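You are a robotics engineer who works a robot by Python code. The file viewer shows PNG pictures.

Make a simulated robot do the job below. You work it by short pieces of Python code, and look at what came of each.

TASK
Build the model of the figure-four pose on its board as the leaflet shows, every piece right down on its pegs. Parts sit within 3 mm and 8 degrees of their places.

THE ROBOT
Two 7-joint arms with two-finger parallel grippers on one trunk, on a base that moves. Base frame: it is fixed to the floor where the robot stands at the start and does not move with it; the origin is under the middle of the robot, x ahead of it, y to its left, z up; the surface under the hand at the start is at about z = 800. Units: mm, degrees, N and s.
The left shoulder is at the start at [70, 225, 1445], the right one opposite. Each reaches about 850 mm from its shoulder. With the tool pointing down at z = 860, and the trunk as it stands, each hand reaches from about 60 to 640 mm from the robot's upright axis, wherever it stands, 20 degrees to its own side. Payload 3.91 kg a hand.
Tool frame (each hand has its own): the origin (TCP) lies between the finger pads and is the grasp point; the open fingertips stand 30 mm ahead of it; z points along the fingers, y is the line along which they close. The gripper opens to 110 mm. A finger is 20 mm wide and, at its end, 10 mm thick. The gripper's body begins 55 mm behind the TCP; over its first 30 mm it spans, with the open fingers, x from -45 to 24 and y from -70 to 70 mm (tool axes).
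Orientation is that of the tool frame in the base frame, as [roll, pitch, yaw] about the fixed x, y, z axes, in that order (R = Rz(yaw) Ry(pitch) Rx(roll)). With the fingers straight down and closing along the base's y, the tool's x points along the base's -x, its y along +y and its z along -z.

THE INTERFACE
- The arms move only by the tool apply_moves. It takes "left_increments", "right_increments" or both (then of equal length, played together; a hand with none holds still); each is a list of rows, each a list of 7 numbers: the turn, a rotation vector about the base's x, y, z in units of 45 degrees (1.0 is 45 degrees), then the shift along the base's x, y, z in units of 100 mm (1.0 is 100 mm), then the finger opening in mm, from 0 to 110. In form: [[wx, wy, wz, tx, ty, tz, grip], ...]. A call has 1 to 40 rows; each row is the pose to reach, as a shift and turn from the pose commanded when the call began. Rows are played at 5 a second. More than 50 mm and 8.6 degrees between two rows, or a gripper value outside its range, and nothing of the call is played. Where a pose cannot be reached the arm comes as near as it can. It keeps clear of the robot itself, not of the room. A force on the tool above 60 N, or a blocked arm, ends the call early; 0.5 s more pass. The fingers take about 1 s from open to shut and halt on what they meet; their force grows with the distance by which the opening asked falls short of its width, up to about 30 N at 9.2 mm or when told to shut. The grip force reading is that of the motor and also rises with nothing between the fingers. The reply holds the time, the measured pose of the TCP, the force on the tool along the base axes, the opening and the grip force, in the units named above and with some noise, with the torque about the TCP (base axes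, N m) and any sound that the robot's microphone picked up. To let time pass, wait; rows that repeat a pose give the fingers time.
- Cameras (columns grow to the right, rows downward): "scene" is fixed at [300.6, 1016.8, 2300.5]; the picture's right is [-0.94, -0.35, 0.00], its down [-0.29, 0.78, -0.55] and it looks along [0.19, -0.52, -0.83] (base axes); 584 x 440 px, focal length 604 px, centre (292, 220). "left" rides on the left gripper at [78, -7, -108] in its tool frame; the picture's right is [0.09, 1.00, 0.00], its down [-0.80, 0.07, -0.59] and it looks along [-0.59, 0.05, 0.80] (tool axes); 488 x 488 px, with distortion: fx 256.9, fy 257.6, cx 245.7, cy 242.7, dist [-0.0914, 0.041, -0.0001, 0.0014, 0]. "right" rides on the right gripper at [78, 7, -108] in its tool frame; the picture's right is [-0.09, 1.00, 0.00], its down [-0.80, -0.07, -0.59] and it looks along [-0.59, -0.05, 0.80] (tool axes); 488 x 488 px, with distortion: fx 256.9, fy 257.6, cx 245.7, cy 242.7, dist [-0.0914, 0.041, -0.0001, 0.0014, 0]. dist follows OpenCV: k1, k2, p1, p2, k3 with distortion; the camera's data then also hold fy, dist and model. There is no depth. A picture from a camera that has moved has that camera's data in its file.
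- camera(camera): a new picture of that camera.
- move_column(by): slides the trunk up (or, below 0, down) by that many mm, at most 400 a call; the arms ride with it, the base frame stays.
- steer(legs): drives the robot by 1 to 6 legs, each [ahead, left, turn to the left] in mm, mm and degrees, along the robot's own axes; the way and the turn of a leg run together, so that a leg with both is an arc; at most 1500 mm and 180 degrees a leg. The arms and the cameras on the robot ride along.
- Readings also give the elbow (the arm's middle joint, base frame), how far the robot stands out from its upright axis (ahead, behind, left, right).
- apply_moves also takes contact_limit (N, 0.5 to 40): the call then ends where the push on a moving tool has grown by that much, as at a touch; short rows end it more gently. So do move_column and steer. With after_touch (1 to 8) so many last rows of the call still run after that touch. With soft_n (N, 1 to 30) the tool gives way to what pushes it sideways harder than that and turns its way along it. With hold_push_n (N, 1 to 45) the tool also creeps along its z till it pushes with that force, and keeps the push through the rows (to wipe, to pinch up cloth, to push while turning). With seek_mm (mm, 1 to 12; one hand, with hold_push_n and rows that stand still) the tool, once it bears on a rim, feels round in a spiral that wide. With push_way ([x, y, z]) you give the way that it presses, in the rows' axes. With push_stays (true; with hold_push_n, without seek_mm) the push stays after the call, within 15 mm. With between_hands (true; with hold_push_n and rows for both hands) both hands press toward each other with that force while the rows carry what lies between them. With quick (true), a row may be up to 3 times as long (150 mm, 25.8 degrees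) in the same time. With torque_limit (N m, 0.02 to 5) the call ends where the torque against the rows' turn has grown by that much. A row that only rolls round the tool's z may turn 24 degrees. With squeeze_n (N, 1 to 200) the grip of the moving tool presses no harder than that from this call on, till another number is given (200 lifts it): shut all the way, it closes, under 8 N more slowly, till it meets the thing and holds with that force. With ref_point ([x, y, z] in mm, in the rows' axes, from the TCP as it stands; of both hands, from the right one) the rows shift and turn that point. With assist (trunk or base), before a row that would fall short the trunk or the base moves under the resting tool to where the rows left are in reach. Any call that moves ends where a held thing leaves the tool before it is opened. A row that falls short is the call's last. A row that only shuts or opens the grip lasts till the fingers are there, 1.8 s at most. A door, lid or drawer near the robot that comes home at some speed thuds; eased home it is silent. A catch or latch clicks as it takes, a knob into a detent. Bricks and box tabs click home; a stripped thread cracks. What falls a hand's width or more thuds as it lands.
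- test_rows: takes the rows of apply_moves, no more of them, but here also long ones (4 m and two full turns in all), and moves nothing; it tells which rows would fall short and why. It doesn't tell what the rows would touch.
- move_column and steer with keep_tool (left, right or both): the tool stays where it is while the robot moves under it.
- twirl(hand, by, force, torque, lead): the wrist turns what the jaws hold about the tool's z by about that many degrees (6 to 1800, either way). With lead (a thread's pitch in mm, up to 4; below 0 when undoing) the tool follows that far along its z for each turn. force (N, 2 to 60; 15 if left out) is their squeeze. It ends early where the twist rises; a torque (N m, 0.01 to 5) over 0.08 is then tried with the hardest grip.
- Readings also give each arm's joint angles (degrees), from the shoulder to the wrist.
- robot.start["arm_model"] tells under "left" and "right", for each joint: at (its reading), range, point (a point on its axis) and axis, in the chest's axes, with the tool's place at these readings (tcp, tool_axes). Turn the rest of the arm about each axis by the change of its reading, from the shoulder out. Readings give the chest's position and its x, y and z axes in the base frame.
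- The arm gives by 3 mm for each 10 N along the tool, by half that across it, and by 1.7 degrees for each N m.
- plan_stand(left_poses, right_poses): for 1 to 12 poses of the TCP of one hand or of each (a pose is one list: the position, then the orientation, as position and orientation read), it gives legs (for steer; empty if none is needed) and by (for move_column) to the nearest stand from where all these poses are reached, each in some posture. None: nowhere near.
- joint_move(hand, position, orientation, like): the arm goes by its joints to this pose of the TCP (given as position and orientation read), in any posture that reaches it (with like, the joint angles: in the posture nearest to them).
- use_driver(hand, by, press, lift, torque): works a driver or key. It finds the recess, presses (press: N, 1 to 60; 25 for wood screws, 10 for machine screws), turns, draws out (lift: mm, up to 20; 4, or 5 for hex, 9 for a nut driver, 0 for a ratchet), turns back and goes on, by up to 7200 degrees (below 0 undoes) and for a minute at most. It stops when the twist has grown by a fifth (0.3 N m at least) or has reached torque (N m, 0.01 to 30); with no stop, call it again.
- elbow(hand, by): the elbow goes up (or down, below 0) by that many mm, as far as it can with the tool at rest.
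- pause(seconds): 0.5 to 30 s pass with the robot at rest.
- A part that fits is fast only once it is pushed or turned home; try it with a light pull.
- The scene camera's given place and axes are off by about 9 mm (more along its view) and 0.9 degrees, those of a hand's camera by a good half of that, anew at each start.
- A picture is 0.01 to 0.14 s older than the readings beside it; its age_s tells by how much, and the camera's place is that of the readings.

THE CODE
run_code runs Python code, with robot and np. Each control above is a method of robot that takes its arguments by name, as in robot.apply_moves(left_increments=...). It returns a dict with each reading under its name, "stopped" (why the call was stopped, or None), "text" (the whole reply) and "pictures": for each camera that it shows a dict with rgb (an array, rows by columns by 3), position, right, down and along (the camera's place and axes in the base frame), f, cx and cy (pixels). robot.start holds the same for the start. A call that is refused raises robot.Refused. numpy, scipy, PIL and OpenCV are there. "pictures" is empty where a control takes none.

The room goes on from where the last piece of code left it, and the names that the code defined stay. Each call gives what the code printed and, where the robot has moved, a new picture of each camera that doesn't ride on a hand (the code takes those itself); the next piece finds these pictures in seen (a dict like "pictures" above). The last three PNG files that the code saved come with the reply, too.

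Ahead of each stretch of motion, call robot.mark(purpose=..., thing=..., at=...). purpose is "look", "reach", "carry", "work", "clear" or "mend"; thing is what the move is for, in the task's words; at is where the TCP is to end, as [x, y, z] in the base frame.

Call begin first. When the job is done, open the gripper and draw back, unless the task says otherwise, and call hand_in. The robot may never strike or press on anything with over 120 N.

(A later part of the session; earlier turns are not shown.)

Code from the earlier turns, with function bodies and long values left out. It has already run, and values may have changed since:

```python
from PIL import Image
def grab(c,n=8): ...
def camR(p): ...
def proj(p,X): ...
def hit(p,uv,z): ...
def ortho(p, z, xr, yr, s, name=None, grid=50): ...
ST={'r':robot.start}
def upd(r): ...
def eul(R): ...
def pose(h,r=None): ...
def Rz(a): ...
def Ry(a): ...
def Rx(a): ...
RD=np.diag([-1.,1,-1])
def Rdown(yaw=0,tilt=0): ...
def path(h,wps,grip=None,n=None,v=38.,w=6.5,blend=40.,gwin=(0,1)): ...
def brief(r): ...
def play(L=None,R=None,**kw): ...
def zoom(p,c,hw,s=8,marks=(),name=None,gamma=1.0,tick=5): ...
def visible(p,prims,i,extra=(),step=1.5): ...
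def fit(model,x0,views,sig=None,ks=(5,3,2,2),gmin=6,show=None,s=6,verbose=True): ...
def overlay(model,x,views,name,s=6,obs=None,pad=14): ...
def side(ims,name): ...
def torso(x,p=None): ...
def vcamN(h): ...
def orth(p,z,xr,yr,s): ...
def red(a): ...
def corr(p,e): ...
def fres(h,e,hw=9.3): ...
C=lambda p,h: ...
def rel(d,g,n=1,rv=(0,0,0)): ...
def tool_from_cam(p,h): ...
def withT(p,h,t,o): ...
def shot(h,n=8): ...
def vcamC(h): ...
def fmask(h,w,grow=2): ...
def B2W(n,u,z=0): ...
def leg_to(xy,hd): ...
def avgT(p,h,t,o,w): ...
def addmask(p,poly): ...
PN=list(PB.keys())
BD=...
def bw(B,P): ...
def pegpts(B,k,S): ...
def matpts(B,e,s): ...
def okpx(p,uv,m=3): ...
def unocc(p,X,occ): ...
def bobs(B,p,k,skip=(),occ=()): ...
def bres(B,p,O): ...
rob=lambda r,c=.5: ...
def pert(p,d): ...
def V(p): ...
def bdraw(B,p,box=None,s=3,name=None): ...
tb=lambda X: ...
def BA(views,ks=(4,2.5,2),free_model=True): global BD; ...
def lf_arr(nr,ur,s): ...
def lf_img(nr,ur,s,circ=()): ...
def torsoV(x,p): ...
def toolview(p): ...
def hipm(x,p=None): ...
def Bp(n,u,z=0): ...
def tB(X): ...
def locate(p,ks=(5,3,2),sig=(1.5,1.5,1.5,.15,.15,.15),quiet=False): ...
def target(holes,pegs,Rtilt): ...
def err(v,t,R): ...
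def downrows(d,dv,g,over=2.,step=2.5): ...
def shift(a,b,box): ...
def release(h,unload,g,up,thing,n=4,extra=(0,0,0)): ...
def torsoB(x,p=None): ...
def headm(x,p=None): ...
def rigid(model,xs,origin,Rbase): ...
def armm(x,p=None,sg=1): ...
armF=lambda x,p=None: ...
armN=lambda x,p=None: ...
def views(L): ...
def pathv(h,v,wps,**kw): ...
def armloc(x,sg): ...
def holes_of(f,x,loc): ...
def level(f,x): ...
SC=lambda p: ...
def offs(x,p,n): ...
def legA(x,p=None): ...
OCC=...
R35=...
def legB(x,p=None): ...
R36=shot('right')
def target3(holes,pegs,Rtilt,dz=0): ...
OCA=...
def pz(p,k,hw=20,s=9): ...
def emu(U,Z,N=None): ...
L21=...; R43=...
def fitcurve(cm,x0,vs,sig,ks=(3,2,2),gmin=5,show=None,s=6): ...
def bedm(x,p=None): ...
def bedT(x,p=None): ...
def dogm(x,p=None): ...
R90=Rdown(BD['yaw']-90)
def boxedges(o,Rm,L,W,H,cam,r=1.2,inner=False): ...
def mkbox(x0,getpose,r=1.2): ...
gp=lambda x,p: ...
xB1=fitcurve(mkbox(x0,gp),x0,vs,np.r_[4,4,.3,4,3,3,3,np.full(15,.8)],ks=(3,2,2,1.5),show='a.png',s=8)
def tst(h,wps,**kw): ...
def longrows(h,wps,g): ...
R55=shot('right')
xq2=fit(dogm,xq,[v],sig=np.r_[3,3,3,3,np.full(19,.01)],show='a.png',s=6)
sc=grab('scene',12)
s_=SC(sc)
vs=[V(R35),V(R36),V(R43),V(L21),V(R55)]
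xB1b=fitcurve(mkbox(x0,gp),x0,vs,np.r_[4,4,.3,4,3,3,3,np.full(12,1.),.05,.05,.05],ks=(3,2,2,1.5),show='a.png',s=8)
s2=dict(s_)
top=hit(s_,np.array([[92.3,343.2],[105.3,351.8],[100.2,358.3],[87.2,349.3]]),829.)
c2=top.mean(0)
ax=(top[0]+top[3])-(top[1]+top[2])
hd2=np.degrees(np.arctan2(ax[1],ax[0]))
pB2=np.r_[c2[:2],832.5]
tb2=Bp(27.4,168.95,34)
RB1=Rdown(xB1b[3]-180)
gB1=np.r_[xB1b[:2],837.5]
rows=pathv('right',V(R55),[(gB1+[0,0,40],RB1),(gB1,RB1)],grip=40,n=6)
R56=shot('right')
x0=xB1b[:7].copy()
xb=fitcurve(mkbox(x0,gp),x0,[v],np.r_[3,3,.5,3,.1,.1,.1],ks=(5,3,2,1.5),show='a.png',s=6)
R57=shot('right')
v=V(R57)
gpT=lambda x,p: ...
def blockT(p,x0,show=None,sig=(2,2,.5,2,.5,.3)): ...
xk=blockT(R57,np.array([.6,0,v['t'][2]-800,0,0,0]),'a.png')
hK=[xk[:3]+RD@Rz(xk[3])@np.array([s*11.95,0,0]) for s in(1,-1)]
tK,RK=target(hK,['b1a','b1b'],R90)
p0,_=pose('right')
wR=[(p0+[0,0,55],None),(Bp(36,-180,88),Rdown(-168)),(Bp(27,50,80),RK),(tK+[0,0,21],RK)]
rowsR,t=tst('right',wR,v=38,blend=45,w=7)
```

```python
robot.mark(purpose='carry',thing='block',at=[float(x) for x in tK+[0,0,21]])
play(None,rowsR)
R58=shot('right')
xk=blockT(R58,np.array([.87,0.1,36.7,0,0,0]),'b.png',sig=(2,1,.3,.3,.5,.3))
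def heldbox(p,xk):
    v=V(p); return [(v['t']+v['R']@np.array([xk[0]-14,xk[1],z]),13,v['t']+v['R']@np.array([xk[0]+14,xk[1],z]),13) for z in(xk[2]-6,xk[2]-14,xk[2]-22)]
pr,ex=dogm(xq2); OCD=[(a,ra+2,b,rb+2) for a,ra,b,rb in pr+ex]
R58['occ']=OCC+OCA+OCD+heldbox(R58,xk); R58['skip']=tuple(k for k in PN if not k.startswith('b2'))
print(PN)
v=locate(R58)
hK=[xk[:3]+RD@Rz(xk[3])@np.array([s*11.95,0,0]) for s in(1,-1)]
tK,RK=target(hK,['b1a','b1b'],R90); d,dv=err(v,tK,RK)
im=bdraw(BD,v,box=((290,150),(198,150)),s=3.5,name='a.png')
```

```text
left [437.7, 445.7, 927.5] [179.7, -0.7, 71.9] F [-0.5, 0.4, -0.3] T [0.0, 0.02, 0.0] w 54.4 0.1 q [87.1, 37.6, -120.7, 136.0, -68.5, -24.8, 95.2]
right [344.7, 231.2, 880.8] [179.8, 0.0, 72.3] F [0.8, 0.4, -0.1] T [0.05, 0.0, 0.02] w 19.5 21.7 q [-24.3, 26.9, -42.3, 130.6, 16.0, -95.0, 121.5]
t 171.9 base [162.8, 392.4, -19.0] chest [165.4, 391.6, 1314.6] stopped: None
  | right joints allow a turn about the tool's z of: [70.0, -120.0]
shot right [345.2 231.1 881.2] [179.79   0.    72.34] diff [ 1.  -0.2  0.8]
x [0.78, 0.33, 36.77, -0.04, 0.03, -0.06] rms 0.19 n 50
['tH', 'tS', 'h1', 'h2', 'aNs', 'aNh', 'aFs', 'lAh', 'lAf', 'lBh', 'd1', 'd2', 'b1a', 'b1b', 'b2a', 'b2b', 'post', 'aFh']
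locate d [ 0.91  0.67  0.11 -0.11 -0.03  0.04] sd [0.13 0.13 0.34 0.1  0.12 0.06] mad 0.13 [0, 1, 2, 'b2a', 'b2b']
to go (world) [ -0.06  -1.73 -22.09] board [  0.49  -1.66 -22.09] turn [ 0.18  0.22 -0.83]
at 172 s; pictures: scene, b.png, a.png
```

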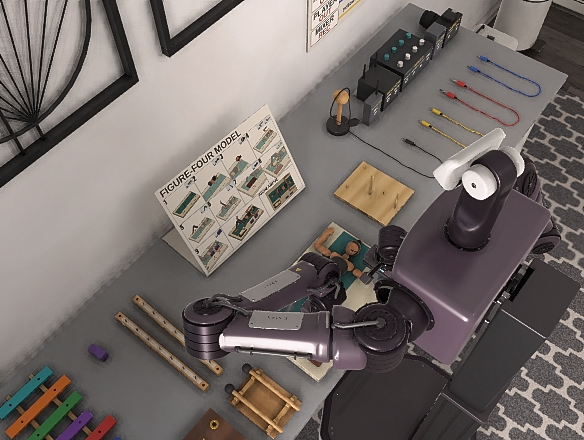

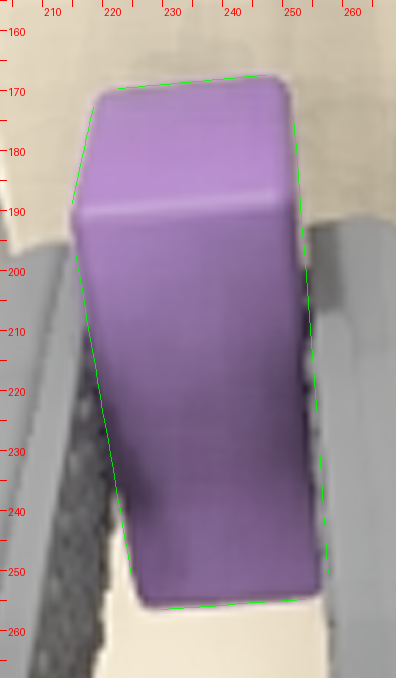

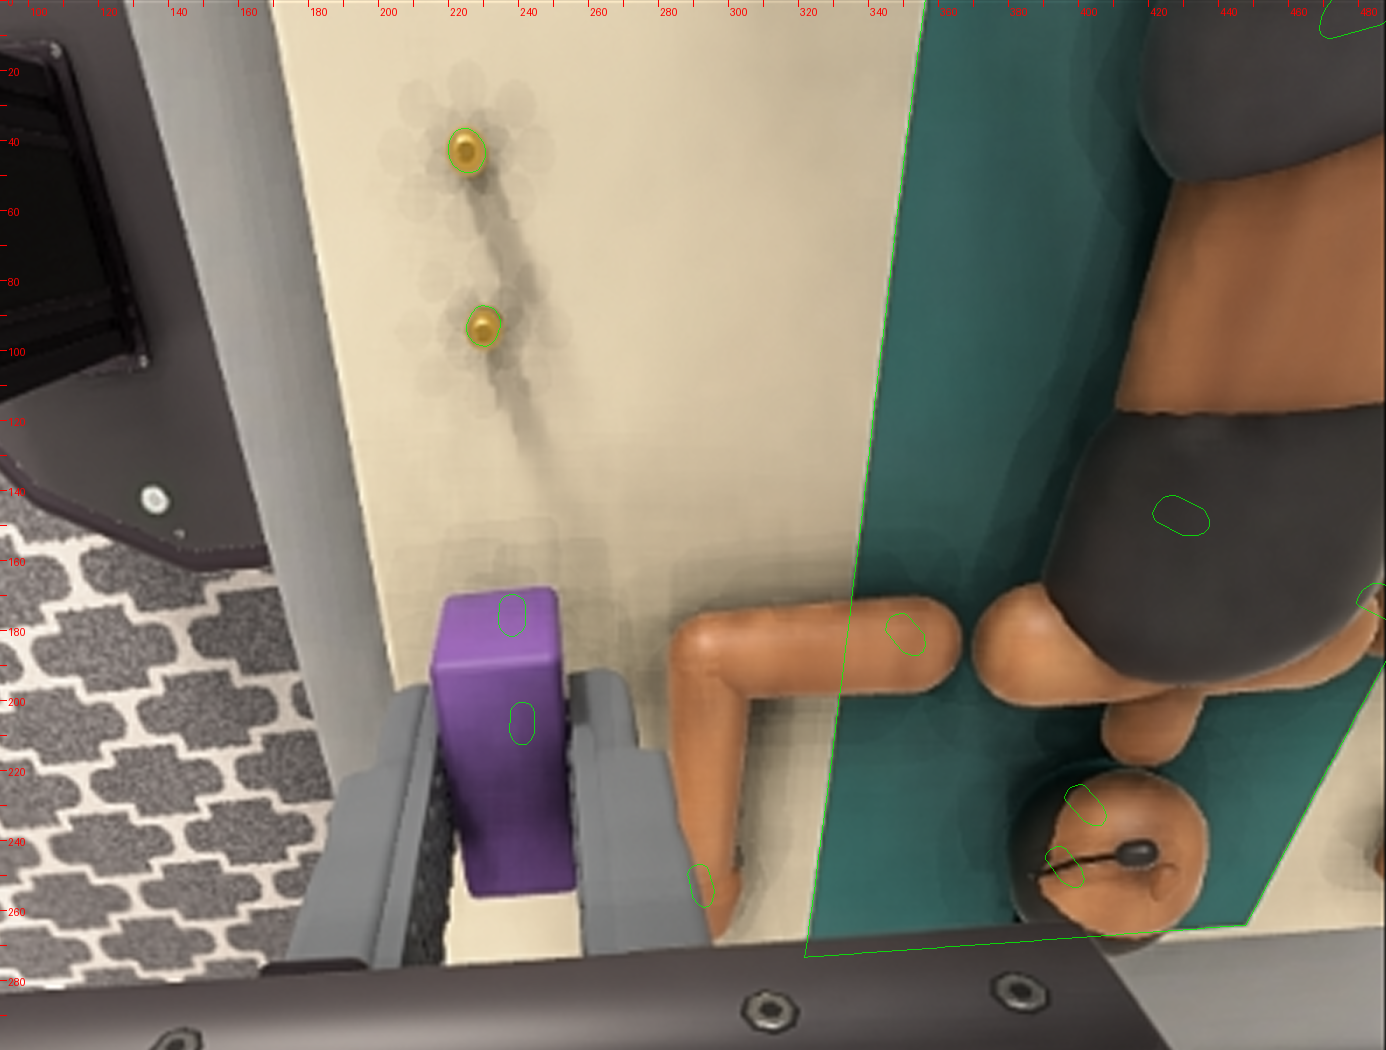

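```python
xk[1]=0.12
hK=[xk[:3]+RD@Rz(xk[3])@np.array([s*11.95,0,0]) for s in(1,-1)]
tK,RK=target(hK,['b1a','b1b'],R90); d,dv=err(v,tK,RK)
robot.mark(purpose='carry',thing='block',at=[float(x) for x in tK])
r=play(None,downrows(d,dv,0,over=2.,step=2.5),contact_limit=5)
R59=shot('right'); R59['occ']=OCC+OCA+OCD+heldbox(R59,xk); R59['skip']=R58['skip']; v=locate(R59); d,dv=err(v,tK,RK)
_=blockT(R59,xk,None,sig=(2,1,.3,.3,.5,.3))
zoom(v,(250,190),(110,100),4.5,gamma=.8,name='b.png')
```

```text
to go (world) [  0.14  -1.8  -22.09] board [  0.7   -1.66 -22.09] turn [ 0.18  0.22 -0.83]
left [438.0, 445.9, 927.4] [179.8, -0.6, 71.9] F [-0.7, 0.4, -1.1] T [-0.01, 0.01, 0.0] w 54.4 0.0 q [87.1, 37.7, -120.7, 136.0, -68.5, -24.7, 95.2]
right [346.0, 230.4, 860.9] [-180.0, -0.1, 71.4] F [0.8, 1.6, 0.1] T [0.02, 0.02, -0.01] w 19.5 21.8 q [-25.6, 25.4, -41.0, 127.4, 16.9, -91.9, 119.8]
t 174.5 base [162.8, 392.4, -19.0] chest [165.6, 391.9, 1314.5] stopped: stopped in row 10 (right hand): the force on the tool changed by as much as was asked; the commanded pose now lies on the row's line, as far along as the tool got
  | right joints allow a turn about the tool's z of: [80.0, -290.0]
  | stopped in row 10 (right hand): the force on the tool changed by as much as was asked; the commanded pose now lies on the row's line, as far along as the tool got
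shot right [345.9 230.1 861.3] [-1.7997e+02 -1.1000e-01  7.1400e+01] diff [-0.2 -0.6  0.8]
locate d [ 0.62 -0.1  -0.26 -0.05  0.01  0.06] sd [0.12 0.11 0.33 0.1  0.13 0.08] mad 0.19 [0, 1, 'b2a', 'b2b']
to go (world) [-0.29  0.02 -1.85] board [-0.28 -0.07 -1.85] turn [-0.06  0.    0.09]
x [0.76, 0.28, 36.82, -0.08, 0.06, -0.12] rms 0.19 n 50
at 175 s; pictures: scene, b.png
```

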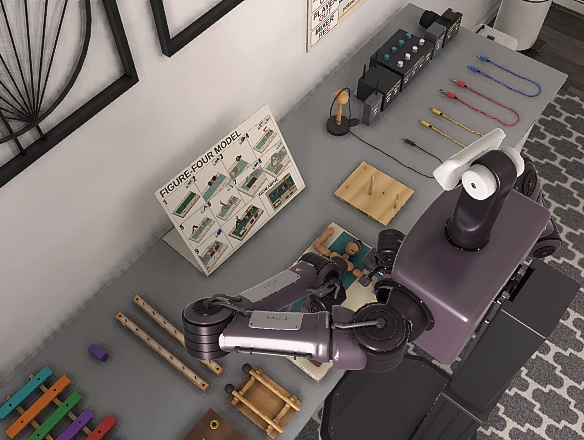

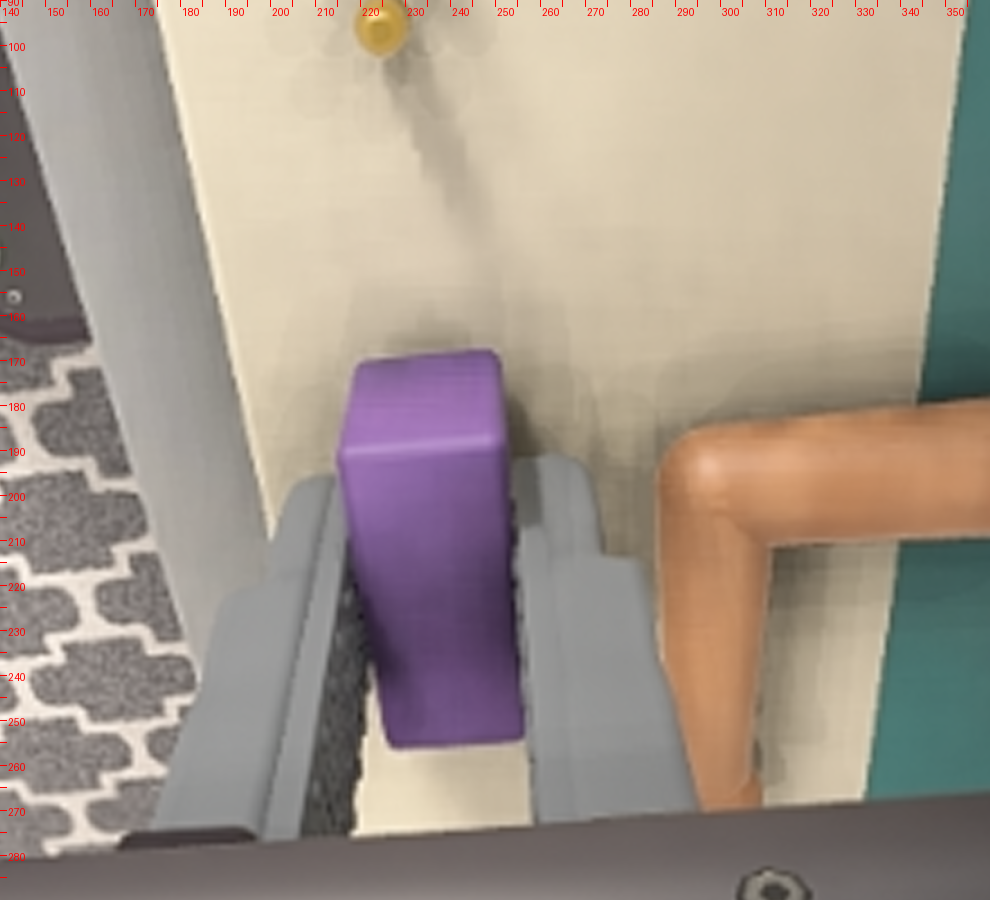

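```python
robot.mark(purpose='work',thing='block',at=[float(x) for x in tK])
r=play(None,rel((0,0,-3.5),0,2)+[rel((0,0,-3.5),0,1)[0]]*2,contact_limit=14)
R60=shot('right'); R60['occ']=OCC+OCA+OCD+heldbox(R60,xk); R60['skip']=R58['skip']; v=locate(R60); d,dv=err(v,tK,RK)
_=blockT(R60,xk,None,sig=(2,1,.3,.3,.5,.3))
```

```text
left [438.6, 445.3, 927.2] [179.7, -0.6, 71.9] F [0.5, -0.5, -0.1] T [0.02, -0.03, 0.01] w 54.4 0.1 q [87.1, 37.7, -120.7, 135.9, -68.4, -24.7, 95.0]
right [346.1, 230.4, 860.9] [-179.9, -0.1, 71.4] F [-1.8, 2.3, 8.2] T [0.04, 0.04, -0.04] w 19.5 21.6 q [-25.6, 25.1, -40.7, 127.3, 16.9, -92.0, 119.5]
t 175.5 base [162.7, 392.4, -19.0] chest [165.5, 392.9, 1315.1] stopped: None
  | right joints allow a turn about the tool's z of: [80.0, -340.0]
shot right [346.  230.  861.3] [-1.799e+02 -1.100e-01  7.140e+01] diff [-0.2 -0.7  0.8]
locate d [ 0.61 -0.07 -0.12 -0.09 -0.03  0.05] sd [0.12 0.11 0.33 0.1  0.13 0.08] mad 0.19 [0, 1, 'b2a', 'b2b']
to go (world) [-0.34  0.02 -1.95] board [-0.33 -0.09 -1.95] turn [-0.04 -0.04  0.1 ]
x [0.76, 0.27, 36.82, -0.08, 0.05, -0.12] rms 0.19 n 50
at 176 s; pictures: scene
```

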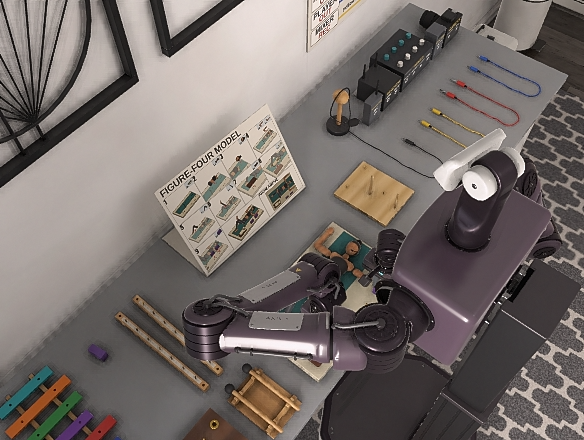

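```python
p0,R0_=pose('right')
park=Bp(0,-150,100)
wR=[(p0+[0,0,50],None),(Bp(15,30,100),None),(park,Rdown(-125))]
rows=path('right',wR,grip=30,v=36,blend=30,gwin=(0,.01))
rows=[[0,0,0,0,0,.024,0.],[0,0,0,0,0,.024,30.]]+rows
t=robot.test_rows(right_increments=rows)['text']; print(t[:300]); print(np.array([tB(p0+np.array(r[3:6])*100) for r in rows]).round(0))
assert 'every row' in t
robot.mark(purpose='clear',thing='block',at=[float(x) for x in park])
r=play(None,rows); print(tB(r['right_elbow']),r['stands out'])
R61=shot('right'); L30=shot('left')
Image.fromarray(np.hstack([L30['rgb'],R61['rgb']])).resize((1952,976),Image.LANCZOS).save('b.png')
sc=grab('scene',6); Image.fromarray(sc['rgb']).resize((1168,880),Image.LANCZOS).save('c.png')
```

```text
right hand would fall short: row 8, 9, 10, 11, 12, 13 (row 8: the arm would meet the robot's body; short by 4.0 mm and 0.0 degrees; another posture of the arm reaches the last pose; with assist the robot looks for a place from which the rows are in reach)
[[  27.   94.   41.]
 [  27.   94.   41.]
 [  27.   94.   47.]
 [  27.   92.   70.]
 [  24.   76.   89.]
 [  18.   46.   97.]
 [  14.   14.  100.]
 [  11.  -19.  100.]
 [   8.  -52.  100.]
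 [   5.  -84.  100.]
 [   3. -117.  100.]
 [   1. -142.  100.]
 [   0. -150.  100.]]
Traceback (most recent call last):
  File "code113", line 7, in <module>
    assert 'every row' in t
           ^^^^^^^^^^^^^^^^
AssertionError
at 176 s; pictures: scene
```

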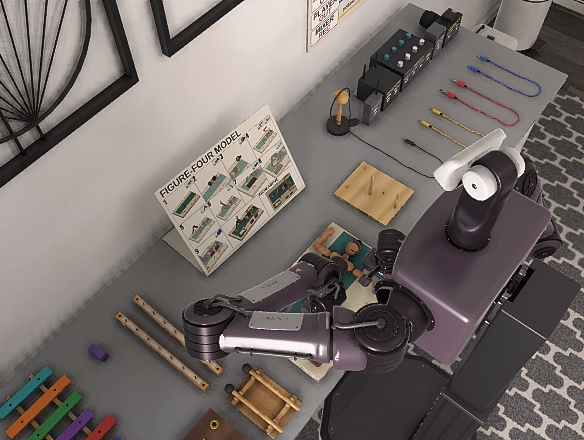

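```python
park=Bp(36,-180,88)
wR=[(p0+[0,0,42],None),(Bp(29,30,84),Rdown(-114)),(park,Rdown(-168))]
rows=path('right',wR,grip=30,v=36,blend=25,gwin=(0,.01),w=7)
rows=[[0,0,0,0,0,.024,0.],[0,0,0,0,0,.024,30.]]+rows
t=robot.test_rows(right_increments=rows)['text']; print(t[:300]); print(np.c_[np.array([tB(p0+np.array(r[3:6])*100) for r in rows]),np.array(rows)[:,2]*45].round(0))
assert 'every row' in t
robot.mark(purpose='clear',thing='block',at=[float(x) for x in park])
r=play(None,rows); print(tB(r['right_elbow']),r['stands out'])
R61=shot('right'); L30=shot('left')
Image.fromarray(np.hstack([L30['rgb'],R61['rgb']])).resize((1952,976),Image.LANCZOS).save('b.png')
sc=grab('scene',6); Image.fromarray(sc['rgb']).resize((1168,880),Image.LANCZOS).save('c.png')
```

```text
every row is in reach
[[  27.   94.   41.    0.]
 [  27.   94.   41.    0.]
 [  27.   94.   47.    0.]
 [  27.   90.   70.    0.]
 [  28.   66.   82.   -2.]
 [  29.   33.   84.   -5.]
 [  30.    5.   84.  -12.]
 [  31.  -22.   85.  -19.]
 [  32.  -48.   85.  -25.]
 [  32.  -75.   86.  -32.]
 [  33. -101.   86.  -39.]
 [  34. -127.   87.  -46.]
 [  35. -154.   87.  -53.]
 [  36. -173.   88.  -58.]
 [  36. -180.   88.  -59.]]
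left [439.5, 444.0, 926.6] [179.7, -0.7, 71.9] F [0.4, 0.5, -0.8] T [-0.03, 0.01, -0.02] w 54.4 0.2 q [87.1, 37.7, -120.7, 136.0, -68.5, -24.8, 95.2]
right [269.8, -33.8, 906.0] [-179.6, 0.0, 11.9] F [-1.1, 0.2, 1.1] T [0.0, 0.0, 0.0] w 29.5 0.0 q [-31.9, 0.0, 18.9, 130.4, 45.5, -104.1, 88.3]
t 179.4 base [162.8, 392.4, -19.0] chest [167.2, 391.5, 1314.9] stopped: None
  | right joints allow a turn about the tool's z of: [90.0, -70.0]
[-275.10937657  -40.0183836   222.75923858] [392.0, 265.0, 470.0, 430.0]
shot right [269.8 -33.8 906.5] [-1.7967e+02  6.0000e-02  1.1860e+01] diff [-0.  -0.1  0.9]
shot left [438.8 444.  927. ] [179.7   -0.65  71.93] diff [-1.3  0.1  0.8]
at 179 s; pictures: scene, b.png, c.png
```

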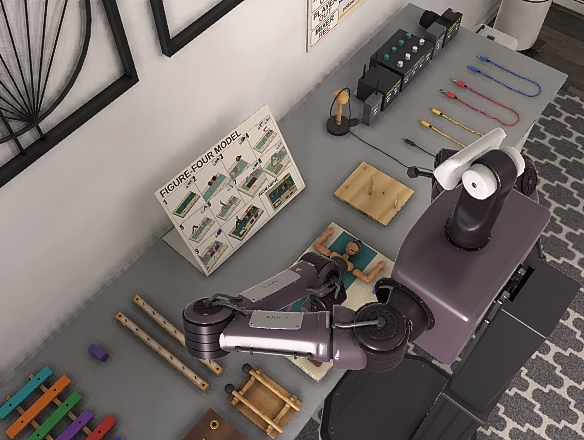

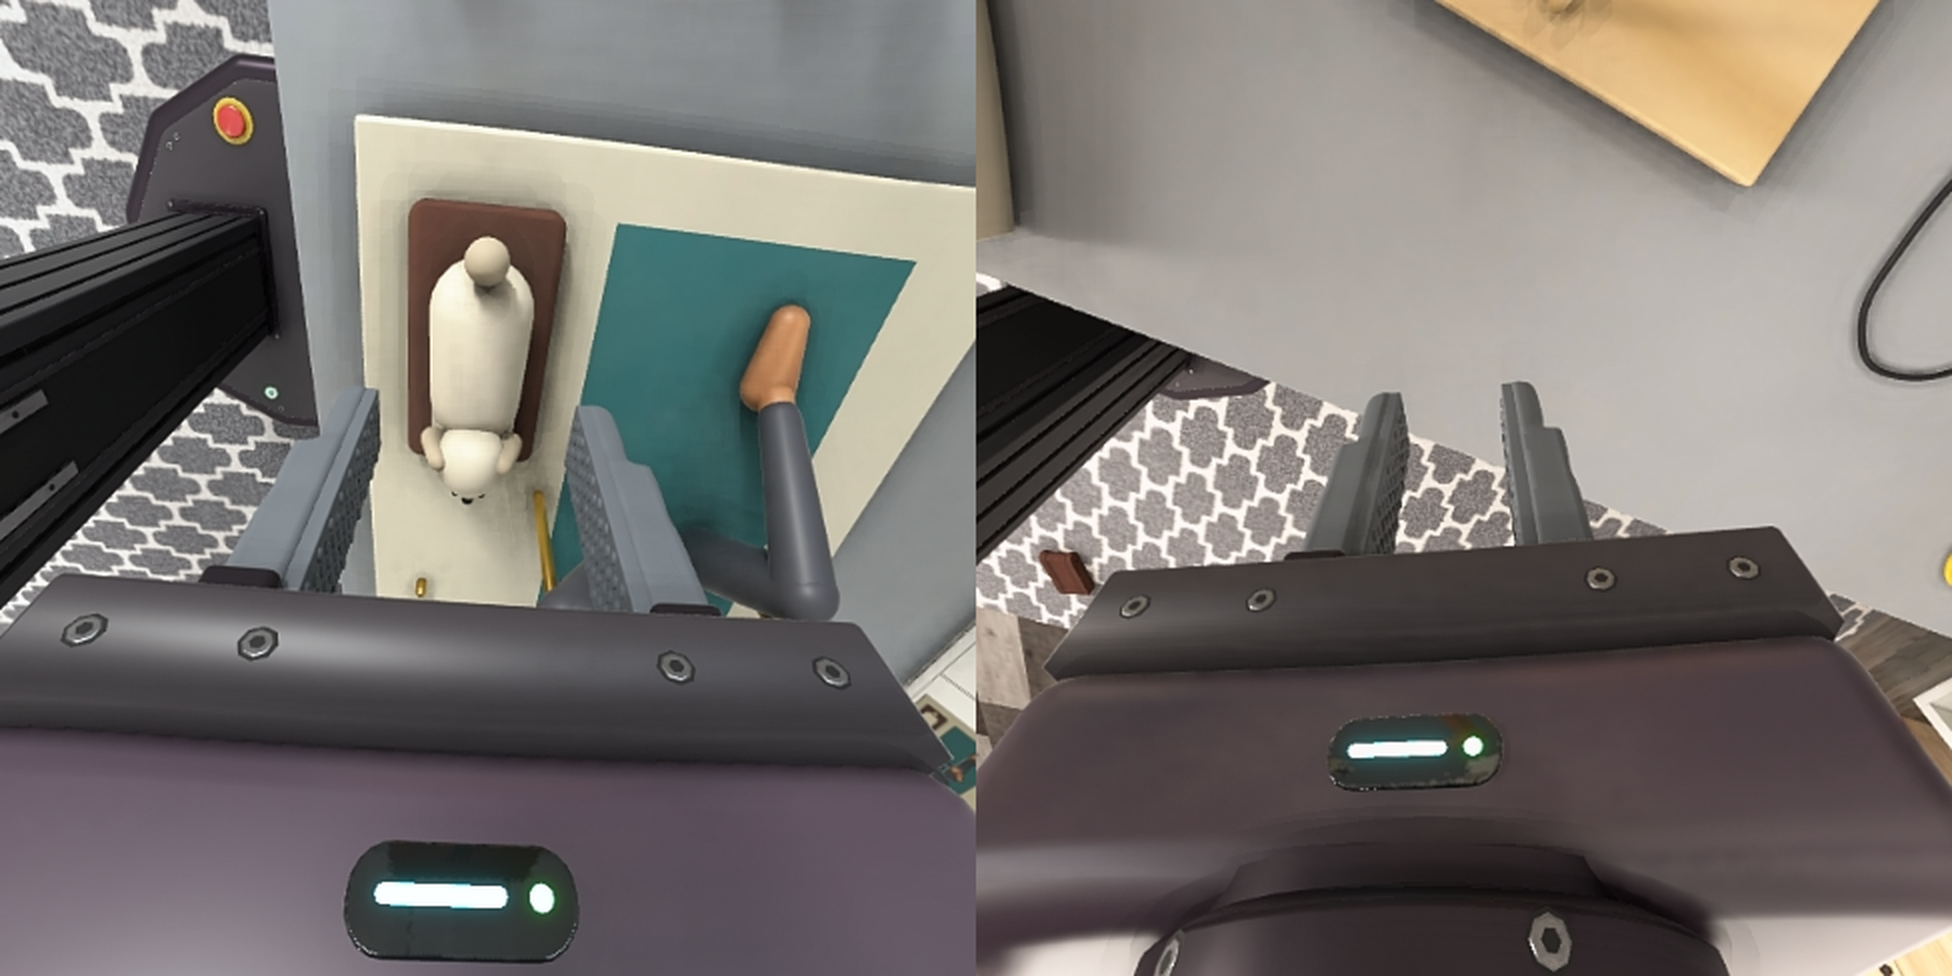

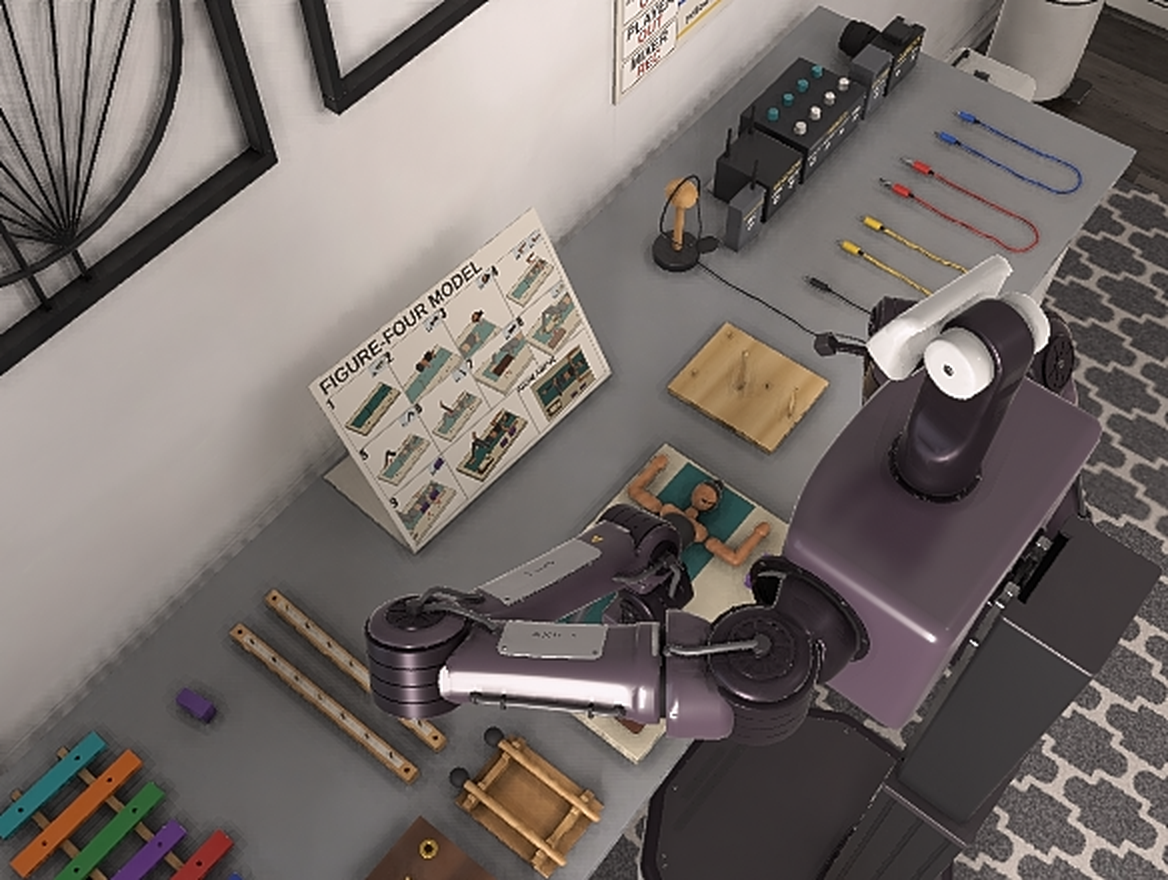

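```python
v=V(R61); Xb=hit(v,np.array([45,286.]),10.); print('thing',Xb,tB(Xb))
for nm in [k for k in globals() if k[0] in 'LR' and k[1:].isdigit() and k!='R90']:
    p=globals()[nm]
    if not isinstance(p,dict) or 'h' not in p: continue
    q=V(p); c=(Xb-q['position'])@camR(q)
    if c[2]<0 or np.hypot(c[0],c[1])>1.5*c[2]: continue
    uv=proj(q,Xb)
    if okpx(q,uv[None],2)[0]: print(nm,uv.round(),end='; ')
print(proj(SC(sc),Xb))
s_=SC(sc)
for z in(0,150,250,300):
    print(z,tB(hit(s_,np.array([[322,410],[335,385],[405,357],[447,375],[322,438]]),z))[:,:2].round().tolist())
q=V(L30)
for z in(150,250,300):
    print(z,tB(hit(q,np.array([[136,29],[118,28],[75,58],[64,108],[158,217],[140,214],[108,196],[132,103],[138,168]]),z))[:,:2].round().tolist())
im=zoom(v,(45,286),(40,40),8,gamma=.7,name='a.png')
im=ortho(s_,0,(-900,500),(-300,1400),.6,name='b.png',grid=100)
```

```text
thing [-857.12880878 1029.885969     10.        ] [-1365.97975485   476.86604738  -812.44076142]
R61 [ 45. 286.]; [677.79179531 800.58835179]
0 [[64.0, 245.0], [84.0, 137.0], [-64.0, -129.0], [-232.0, -171.0], [1.0, 327.0]]
150 [[43.0, 283.0], [61.0, 182.0], [-77.0, -67.0], [-234.0, -106.0], [-16.0, 359.0]]
250 [[29.0, 309.0], [46.0, 212.0], [-86.0, -25.0], [-235.0, -63.0], [-27.0, 381.0]]
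300 [[21.0, 321.0], [39.0, 227.0], [-90.0, -4.0], [-236.0, -41.0], [-33.0, 392.0]]
150 [[-253.0, 450.0], [-302.0, 448.0], [-438.0, 371.0], [-511.0, 236.0], [-248.0, -141.0], [-319.0, -133.0], [-432.0, -63.0], [-291.0, 266.0], [-300.0, 56.0]]
250 [[-219.0, 444.0], [-262.0, 442.0], [-383.0, 374.0], [-447.0, 255.0], [-214.0, -79.0], [-277.0, -72.0], [-378.0, -10.0], [-253.0, 281.0], [-261.0, 95.0]]
300 [[-202.0, 441.0], [-242.0, 440.0], [-355.0, 375.0], [-416.0, 264.0], [-197.0, -48.0], [-256.0, -42.0], [-350.0, 16.0], [-234.0, 289.0], [-241.0, 115.0]]
at 179 s; pictures: a.png, b.png
```

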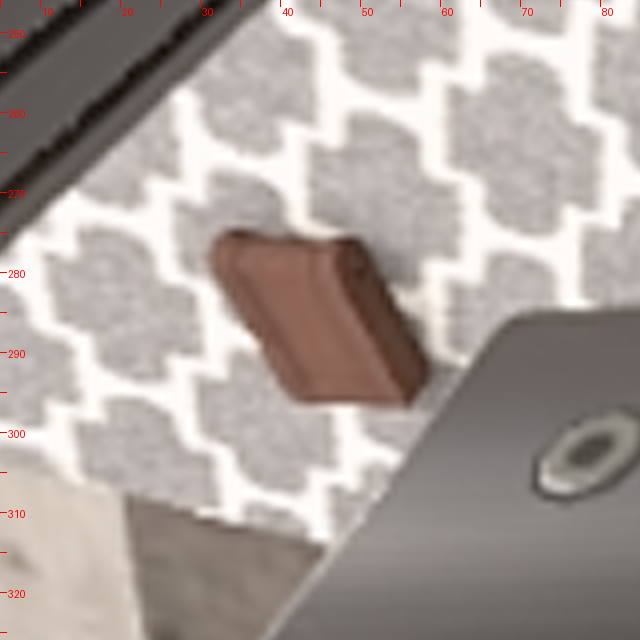

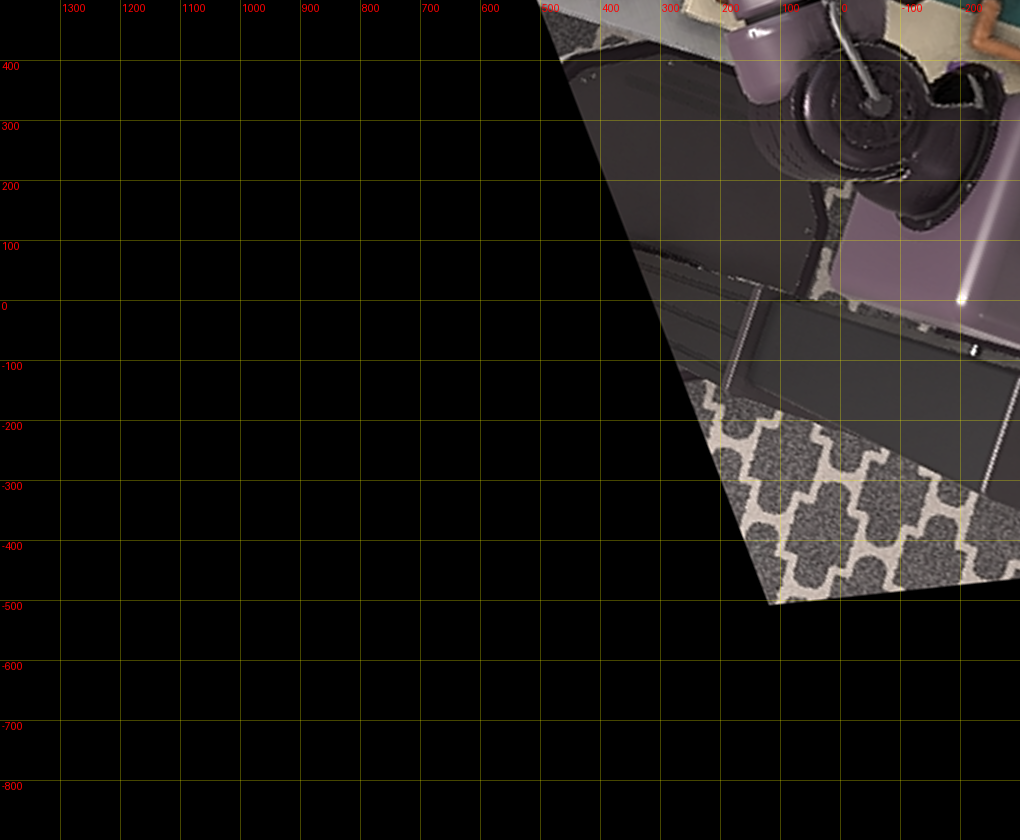

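```python
def asnow(p,R,stand):
    x,y,h0=ST['r']['robot x, y, heading']; b1=Bp(stand[0],stand[1],0)*[1,1,0]; h1=BD['yaw']+stand[2]; Q=Rz(h0-h1)
    return Q@(np.array(p)-b1)+[x,y,0],Q@R
def after(p,stand):
    x,y,h0=ST['r']['robot x, y, heading']; b1=Bp(stand[0],stand[1],0)*[1,1,0]; h1=BD['yaw']+stand[2]
    return Rz(h1-h0)@(np.array(p)-[x,y,0])+b1
RB2=Rdown(hd2); hov2=np.r_[c2[:2],920.]; g2=np.r_[c2[:2],837.]
tb2=Bp(27.4,168.95,38.5)
for stand in [(-190,400,-30),(-170,380,-30),(-170,400,-35),(-150,380,-25),(-150,350,-20),(-130,380,-25),(-130,340,-15),(-150,420,-30),(-170,440,-40),(-123,415,-30)]:
    W=[(Bp(300,540,110),Rdown(-75)),(hov2,RB2),(g2,RB2),(g2+[0,0,60],RB2),(Bp(250,520,110),Rdown(-50)),(Bp(40,400,110),Rdown(-90)),(Bp(0,260,110),R90),(Bp(20,180,85),R90),(tb2+[0,0,20],R90),(tb2-[0,0,5],R90),(tb2+[0,0,110],R90)]
    W=[asnow(p,R,stand) for p,R in W]
    t=robot.test_rows(left_increments=longrows('left',W,44))['text']
    print(stand,tB(after(pose('left')[0],stand)).round(),t.split('\n')[0][:170])
```

```text
(-190, 400, -30) [ 91. 398. 104.] every row is in reach
(-170, 380, -30) [111. 378. 104.] left hand would fall short: row 6 (row 6: joint 4, 5 at its end (1 is at the shoulder); short by 61.0 mm and 10.0 degrees; another posture of the arm reaches the last pos
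(-170, 400, -35) [110. 373. 104.] left hand would fall short: row 6 (row 6: joint 4, 5 at its end (1 is at the shoulder); short by 86.0 mm and 14.0 degrees; another posture of the arm reaches the last pos
(-150, 380, -25) [131. 402. 104.] left hand would fall short: row 6, 7 (row 6: the arm would meet the robot's body; short by 36.0 mm and 6.0 degrees; another posture of the arm reaches the last pose; with
(-150, 350, -20) [128. 397. 104.] left hand would fall short: row 6, 7 (row 6: the arm would meet the robot's body; short by 34.0 mm and 6.0 degrees; another posture of the arm reaches the last pose; with
(-130, 380, -25) [151. 402. 104.] left hand would fall short: row 6, 7 (row 6: joint 4, 5 at its end (1 is at the shoulder); short by 72.0 mm and 12.0 degrees; another posture of the arm reaches the last 
(-130, 340, -15) [142. 411. 104.] left hand would fall short: row 6, 7, 8 (row 6: the arm would meet the robot's body; short by 48.0 mm and 8.0 degrees; another posture of the arm reaches the last pose; w
(-150, 420, -30) [131. 418. 104.] left hand would fall short: row 6 (row 6: the arm would meet the robot's body; short by 21.0 mm and 4.0 degrees; another posture of the arm reaches the last pose; with as
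(-170, 440, -40) [107. 389. 104.] every row is in reach
(-123, 415, -30) [158. 413. 104.] left hand would fall short: row 6, 7 (row 6: the arm would meet the robot's body; short by 71.0 mm and 12.0 degrees; another posture of the arm reaches the last pose; wit
at 179 s; pictures: scene
```

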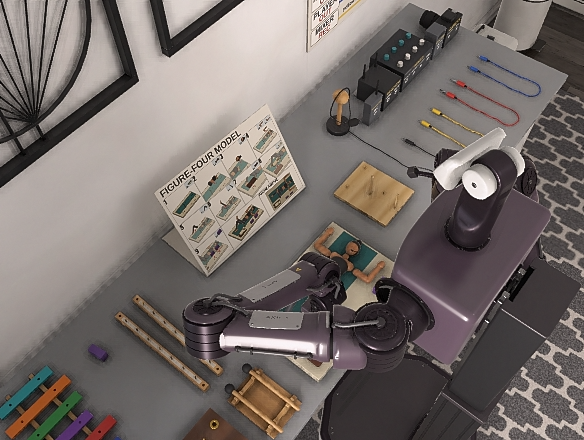

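```python
def route(stand):
    return [(Bp(210,450,112),Rdown(-108-30+35)),(Bp(350,580,110),Rdown(-58)),(hov2,RB2),(g2,RB2),(g2+[0,0,60],RB2),(Bp(380,610,90),Rdown(-32)),(Bp(260,515,105),Rdown(-55)),(Bp(170,440,110),Rdown(-73)),(Bp(90,365,112),Rdown(-90)),(Bp(45,315,112),Rdown(-100)),(Bp(20,260,110),R90),(Bp(24,190,90),R90),(tb2+[0,0,20],R90),(tb2-[0,0,5],R90),(tb2+[0,0,70],R90),(Bp(10,270,130),R90),(Bp(60,340,150),R90)]
for stand in [(-190,400,-30),(-190,420,-30),(-190,440,-30),(-200,420,-30),(-180,420,-30),(-190,420,-25),(-190,420,-35),(-200,400,-25),(-210,420,-28),(-200,380,-22),(-200,440,-20),(-200,420,-15)]:
    W=[asnow(p,R,stand) for p,R in route(stand)]
    t=robot.test_rows(left_increments=longrows('left',W,44))['text']
    sh=np.array([stand[0],stand[1],0])+Rz(stand[2])@np.array([70,225,0])
    print(stand,tB(after(pose('left')[0],stand)).round(),np.linalg.norm((tB(g2)-sh)[:2]).round(),np.linalg.norm((tB(tb2)-sh)[:2]).round(),t.split('\n')[0][:150])
```

```text
(-190, 400, -30) [ 91. 398. 104.] 524.0 393.0 every row is in reach
(-190, 420, -30) [ 91. 418. 104.] 519.0 413.0 every row is in reach
(-190, 440, -30) [ 91. 438. 104.] 514.0 433.0 every row is in reach
(-200, 420, -30) [ 81. 418. 104.] 528.0 414.0 every row is in reach
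(-180, 420, -30) [101. 418. 104.] 509.0 412.0 every row is in reach
(-190, 420, -25) [ 91. 442. 104.] 530.0 429.0 every row is in reach
(-190, 420, -35) [ 90. 393. 104.] 510.0 396.0 every row is in reach
(-200, 400, -25) [ 81. 422. 104.] 544.0 411.0 every row is in reach
(-210, 420, -28) [ 71. 428. 104.] 542.0 423.0 every row is in reach
(-200, 380, -22) [ 79. 417. 104.] 556.0 401.0 every row is in reach
(-200, 440, -20) [ 78. 487. 104.] 549.0 466.0 left hand would fall short: row 13, 14, 15 (row 13: the arm would meet the robot's body; short by 26.0 mm and 0.0 degrees; another posture of the arm 
(-200, 420, -15) [ 72. 491. 104.] 567.0 462.0 left hand would fall short: row 13, 14, 15 (row 13: the arm would meet the robot's body; short by 37.0 mm and 0.0 degrees; another posture of the arm
at 179 s; pictures: scene
```

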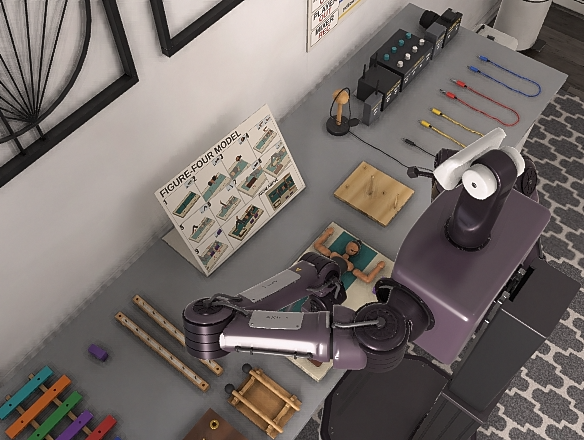

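```python
stand=(-190,410,-30)
leg=leg_to(Bp(stand[0],stand[1],0)[:2],BD['yaw']+stand[2]); print(leg)
robot.mark(purpose='reach',thing='block',at=[float(x) for x in hov2])
r=upd(robot.steer(legs=[leg])); brief(r)
x,y,h=r['robot x, y, heading']; print(tB([x,y,0]),h-BD['yaw'],tB(pose('left')[0]),tB(pose('right')[0]))
L31=shot('left'); R62=shot('right')
Image.fromarray(np.hstack([L31['rgb'],R62['rgb']])).resize((1952,976),Image.LANCZOS).save('b.png')
sc=grab('scene',6); Image.fromarray(sc['rgb']).resize((1168,880),Image.LANCZOS).save('c.png')
```

```text
[-51.285216743965734, 216.25337807109855, -29.22248717584901]
left [503.4, 509.6, 927.6] [179.7, -0.5, 42.6] F [-0.4, 0.0, 0.3] T [0.0, -0.03, -0.03] w 54.4 0.2 q [87.1, 37.7, -120.7, 136.0, -68.5, -24.8, 95.2]
right [123.1, 174.5, 907.0] [180.0, 0.0, -17.5] F [0.7, -0.5, 0.4] T [-0.01, 0.02, -0.01] w 29.5 0.0 q [-32.1, -0.1, 18.7, 130.6, 45.5, -103.8, 88.4]
t 181.7 base [234.7, 597.9, -48.0] chest [239.8, 596.7, 1315.9] stopped: None
[-193.82146788  407.96775001 -822.44076142] -29.777512824150993 [ 89.01515745 408.12061685 105.15923858] [-167.42420534  -29.09666691   84.55923858]
shot left [502.5 508.6 927.8] [179.7   -0.49  42.58] diff [-1.9 -1.9  0.5]
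shot right [122.2 174.7 906.5] [-1.7999e+02  1.0000e-02 -1.7450e+01] diff [-1.8  0.3 -1. ]
at 182 s; pictures: scene, b.png, c.png
```

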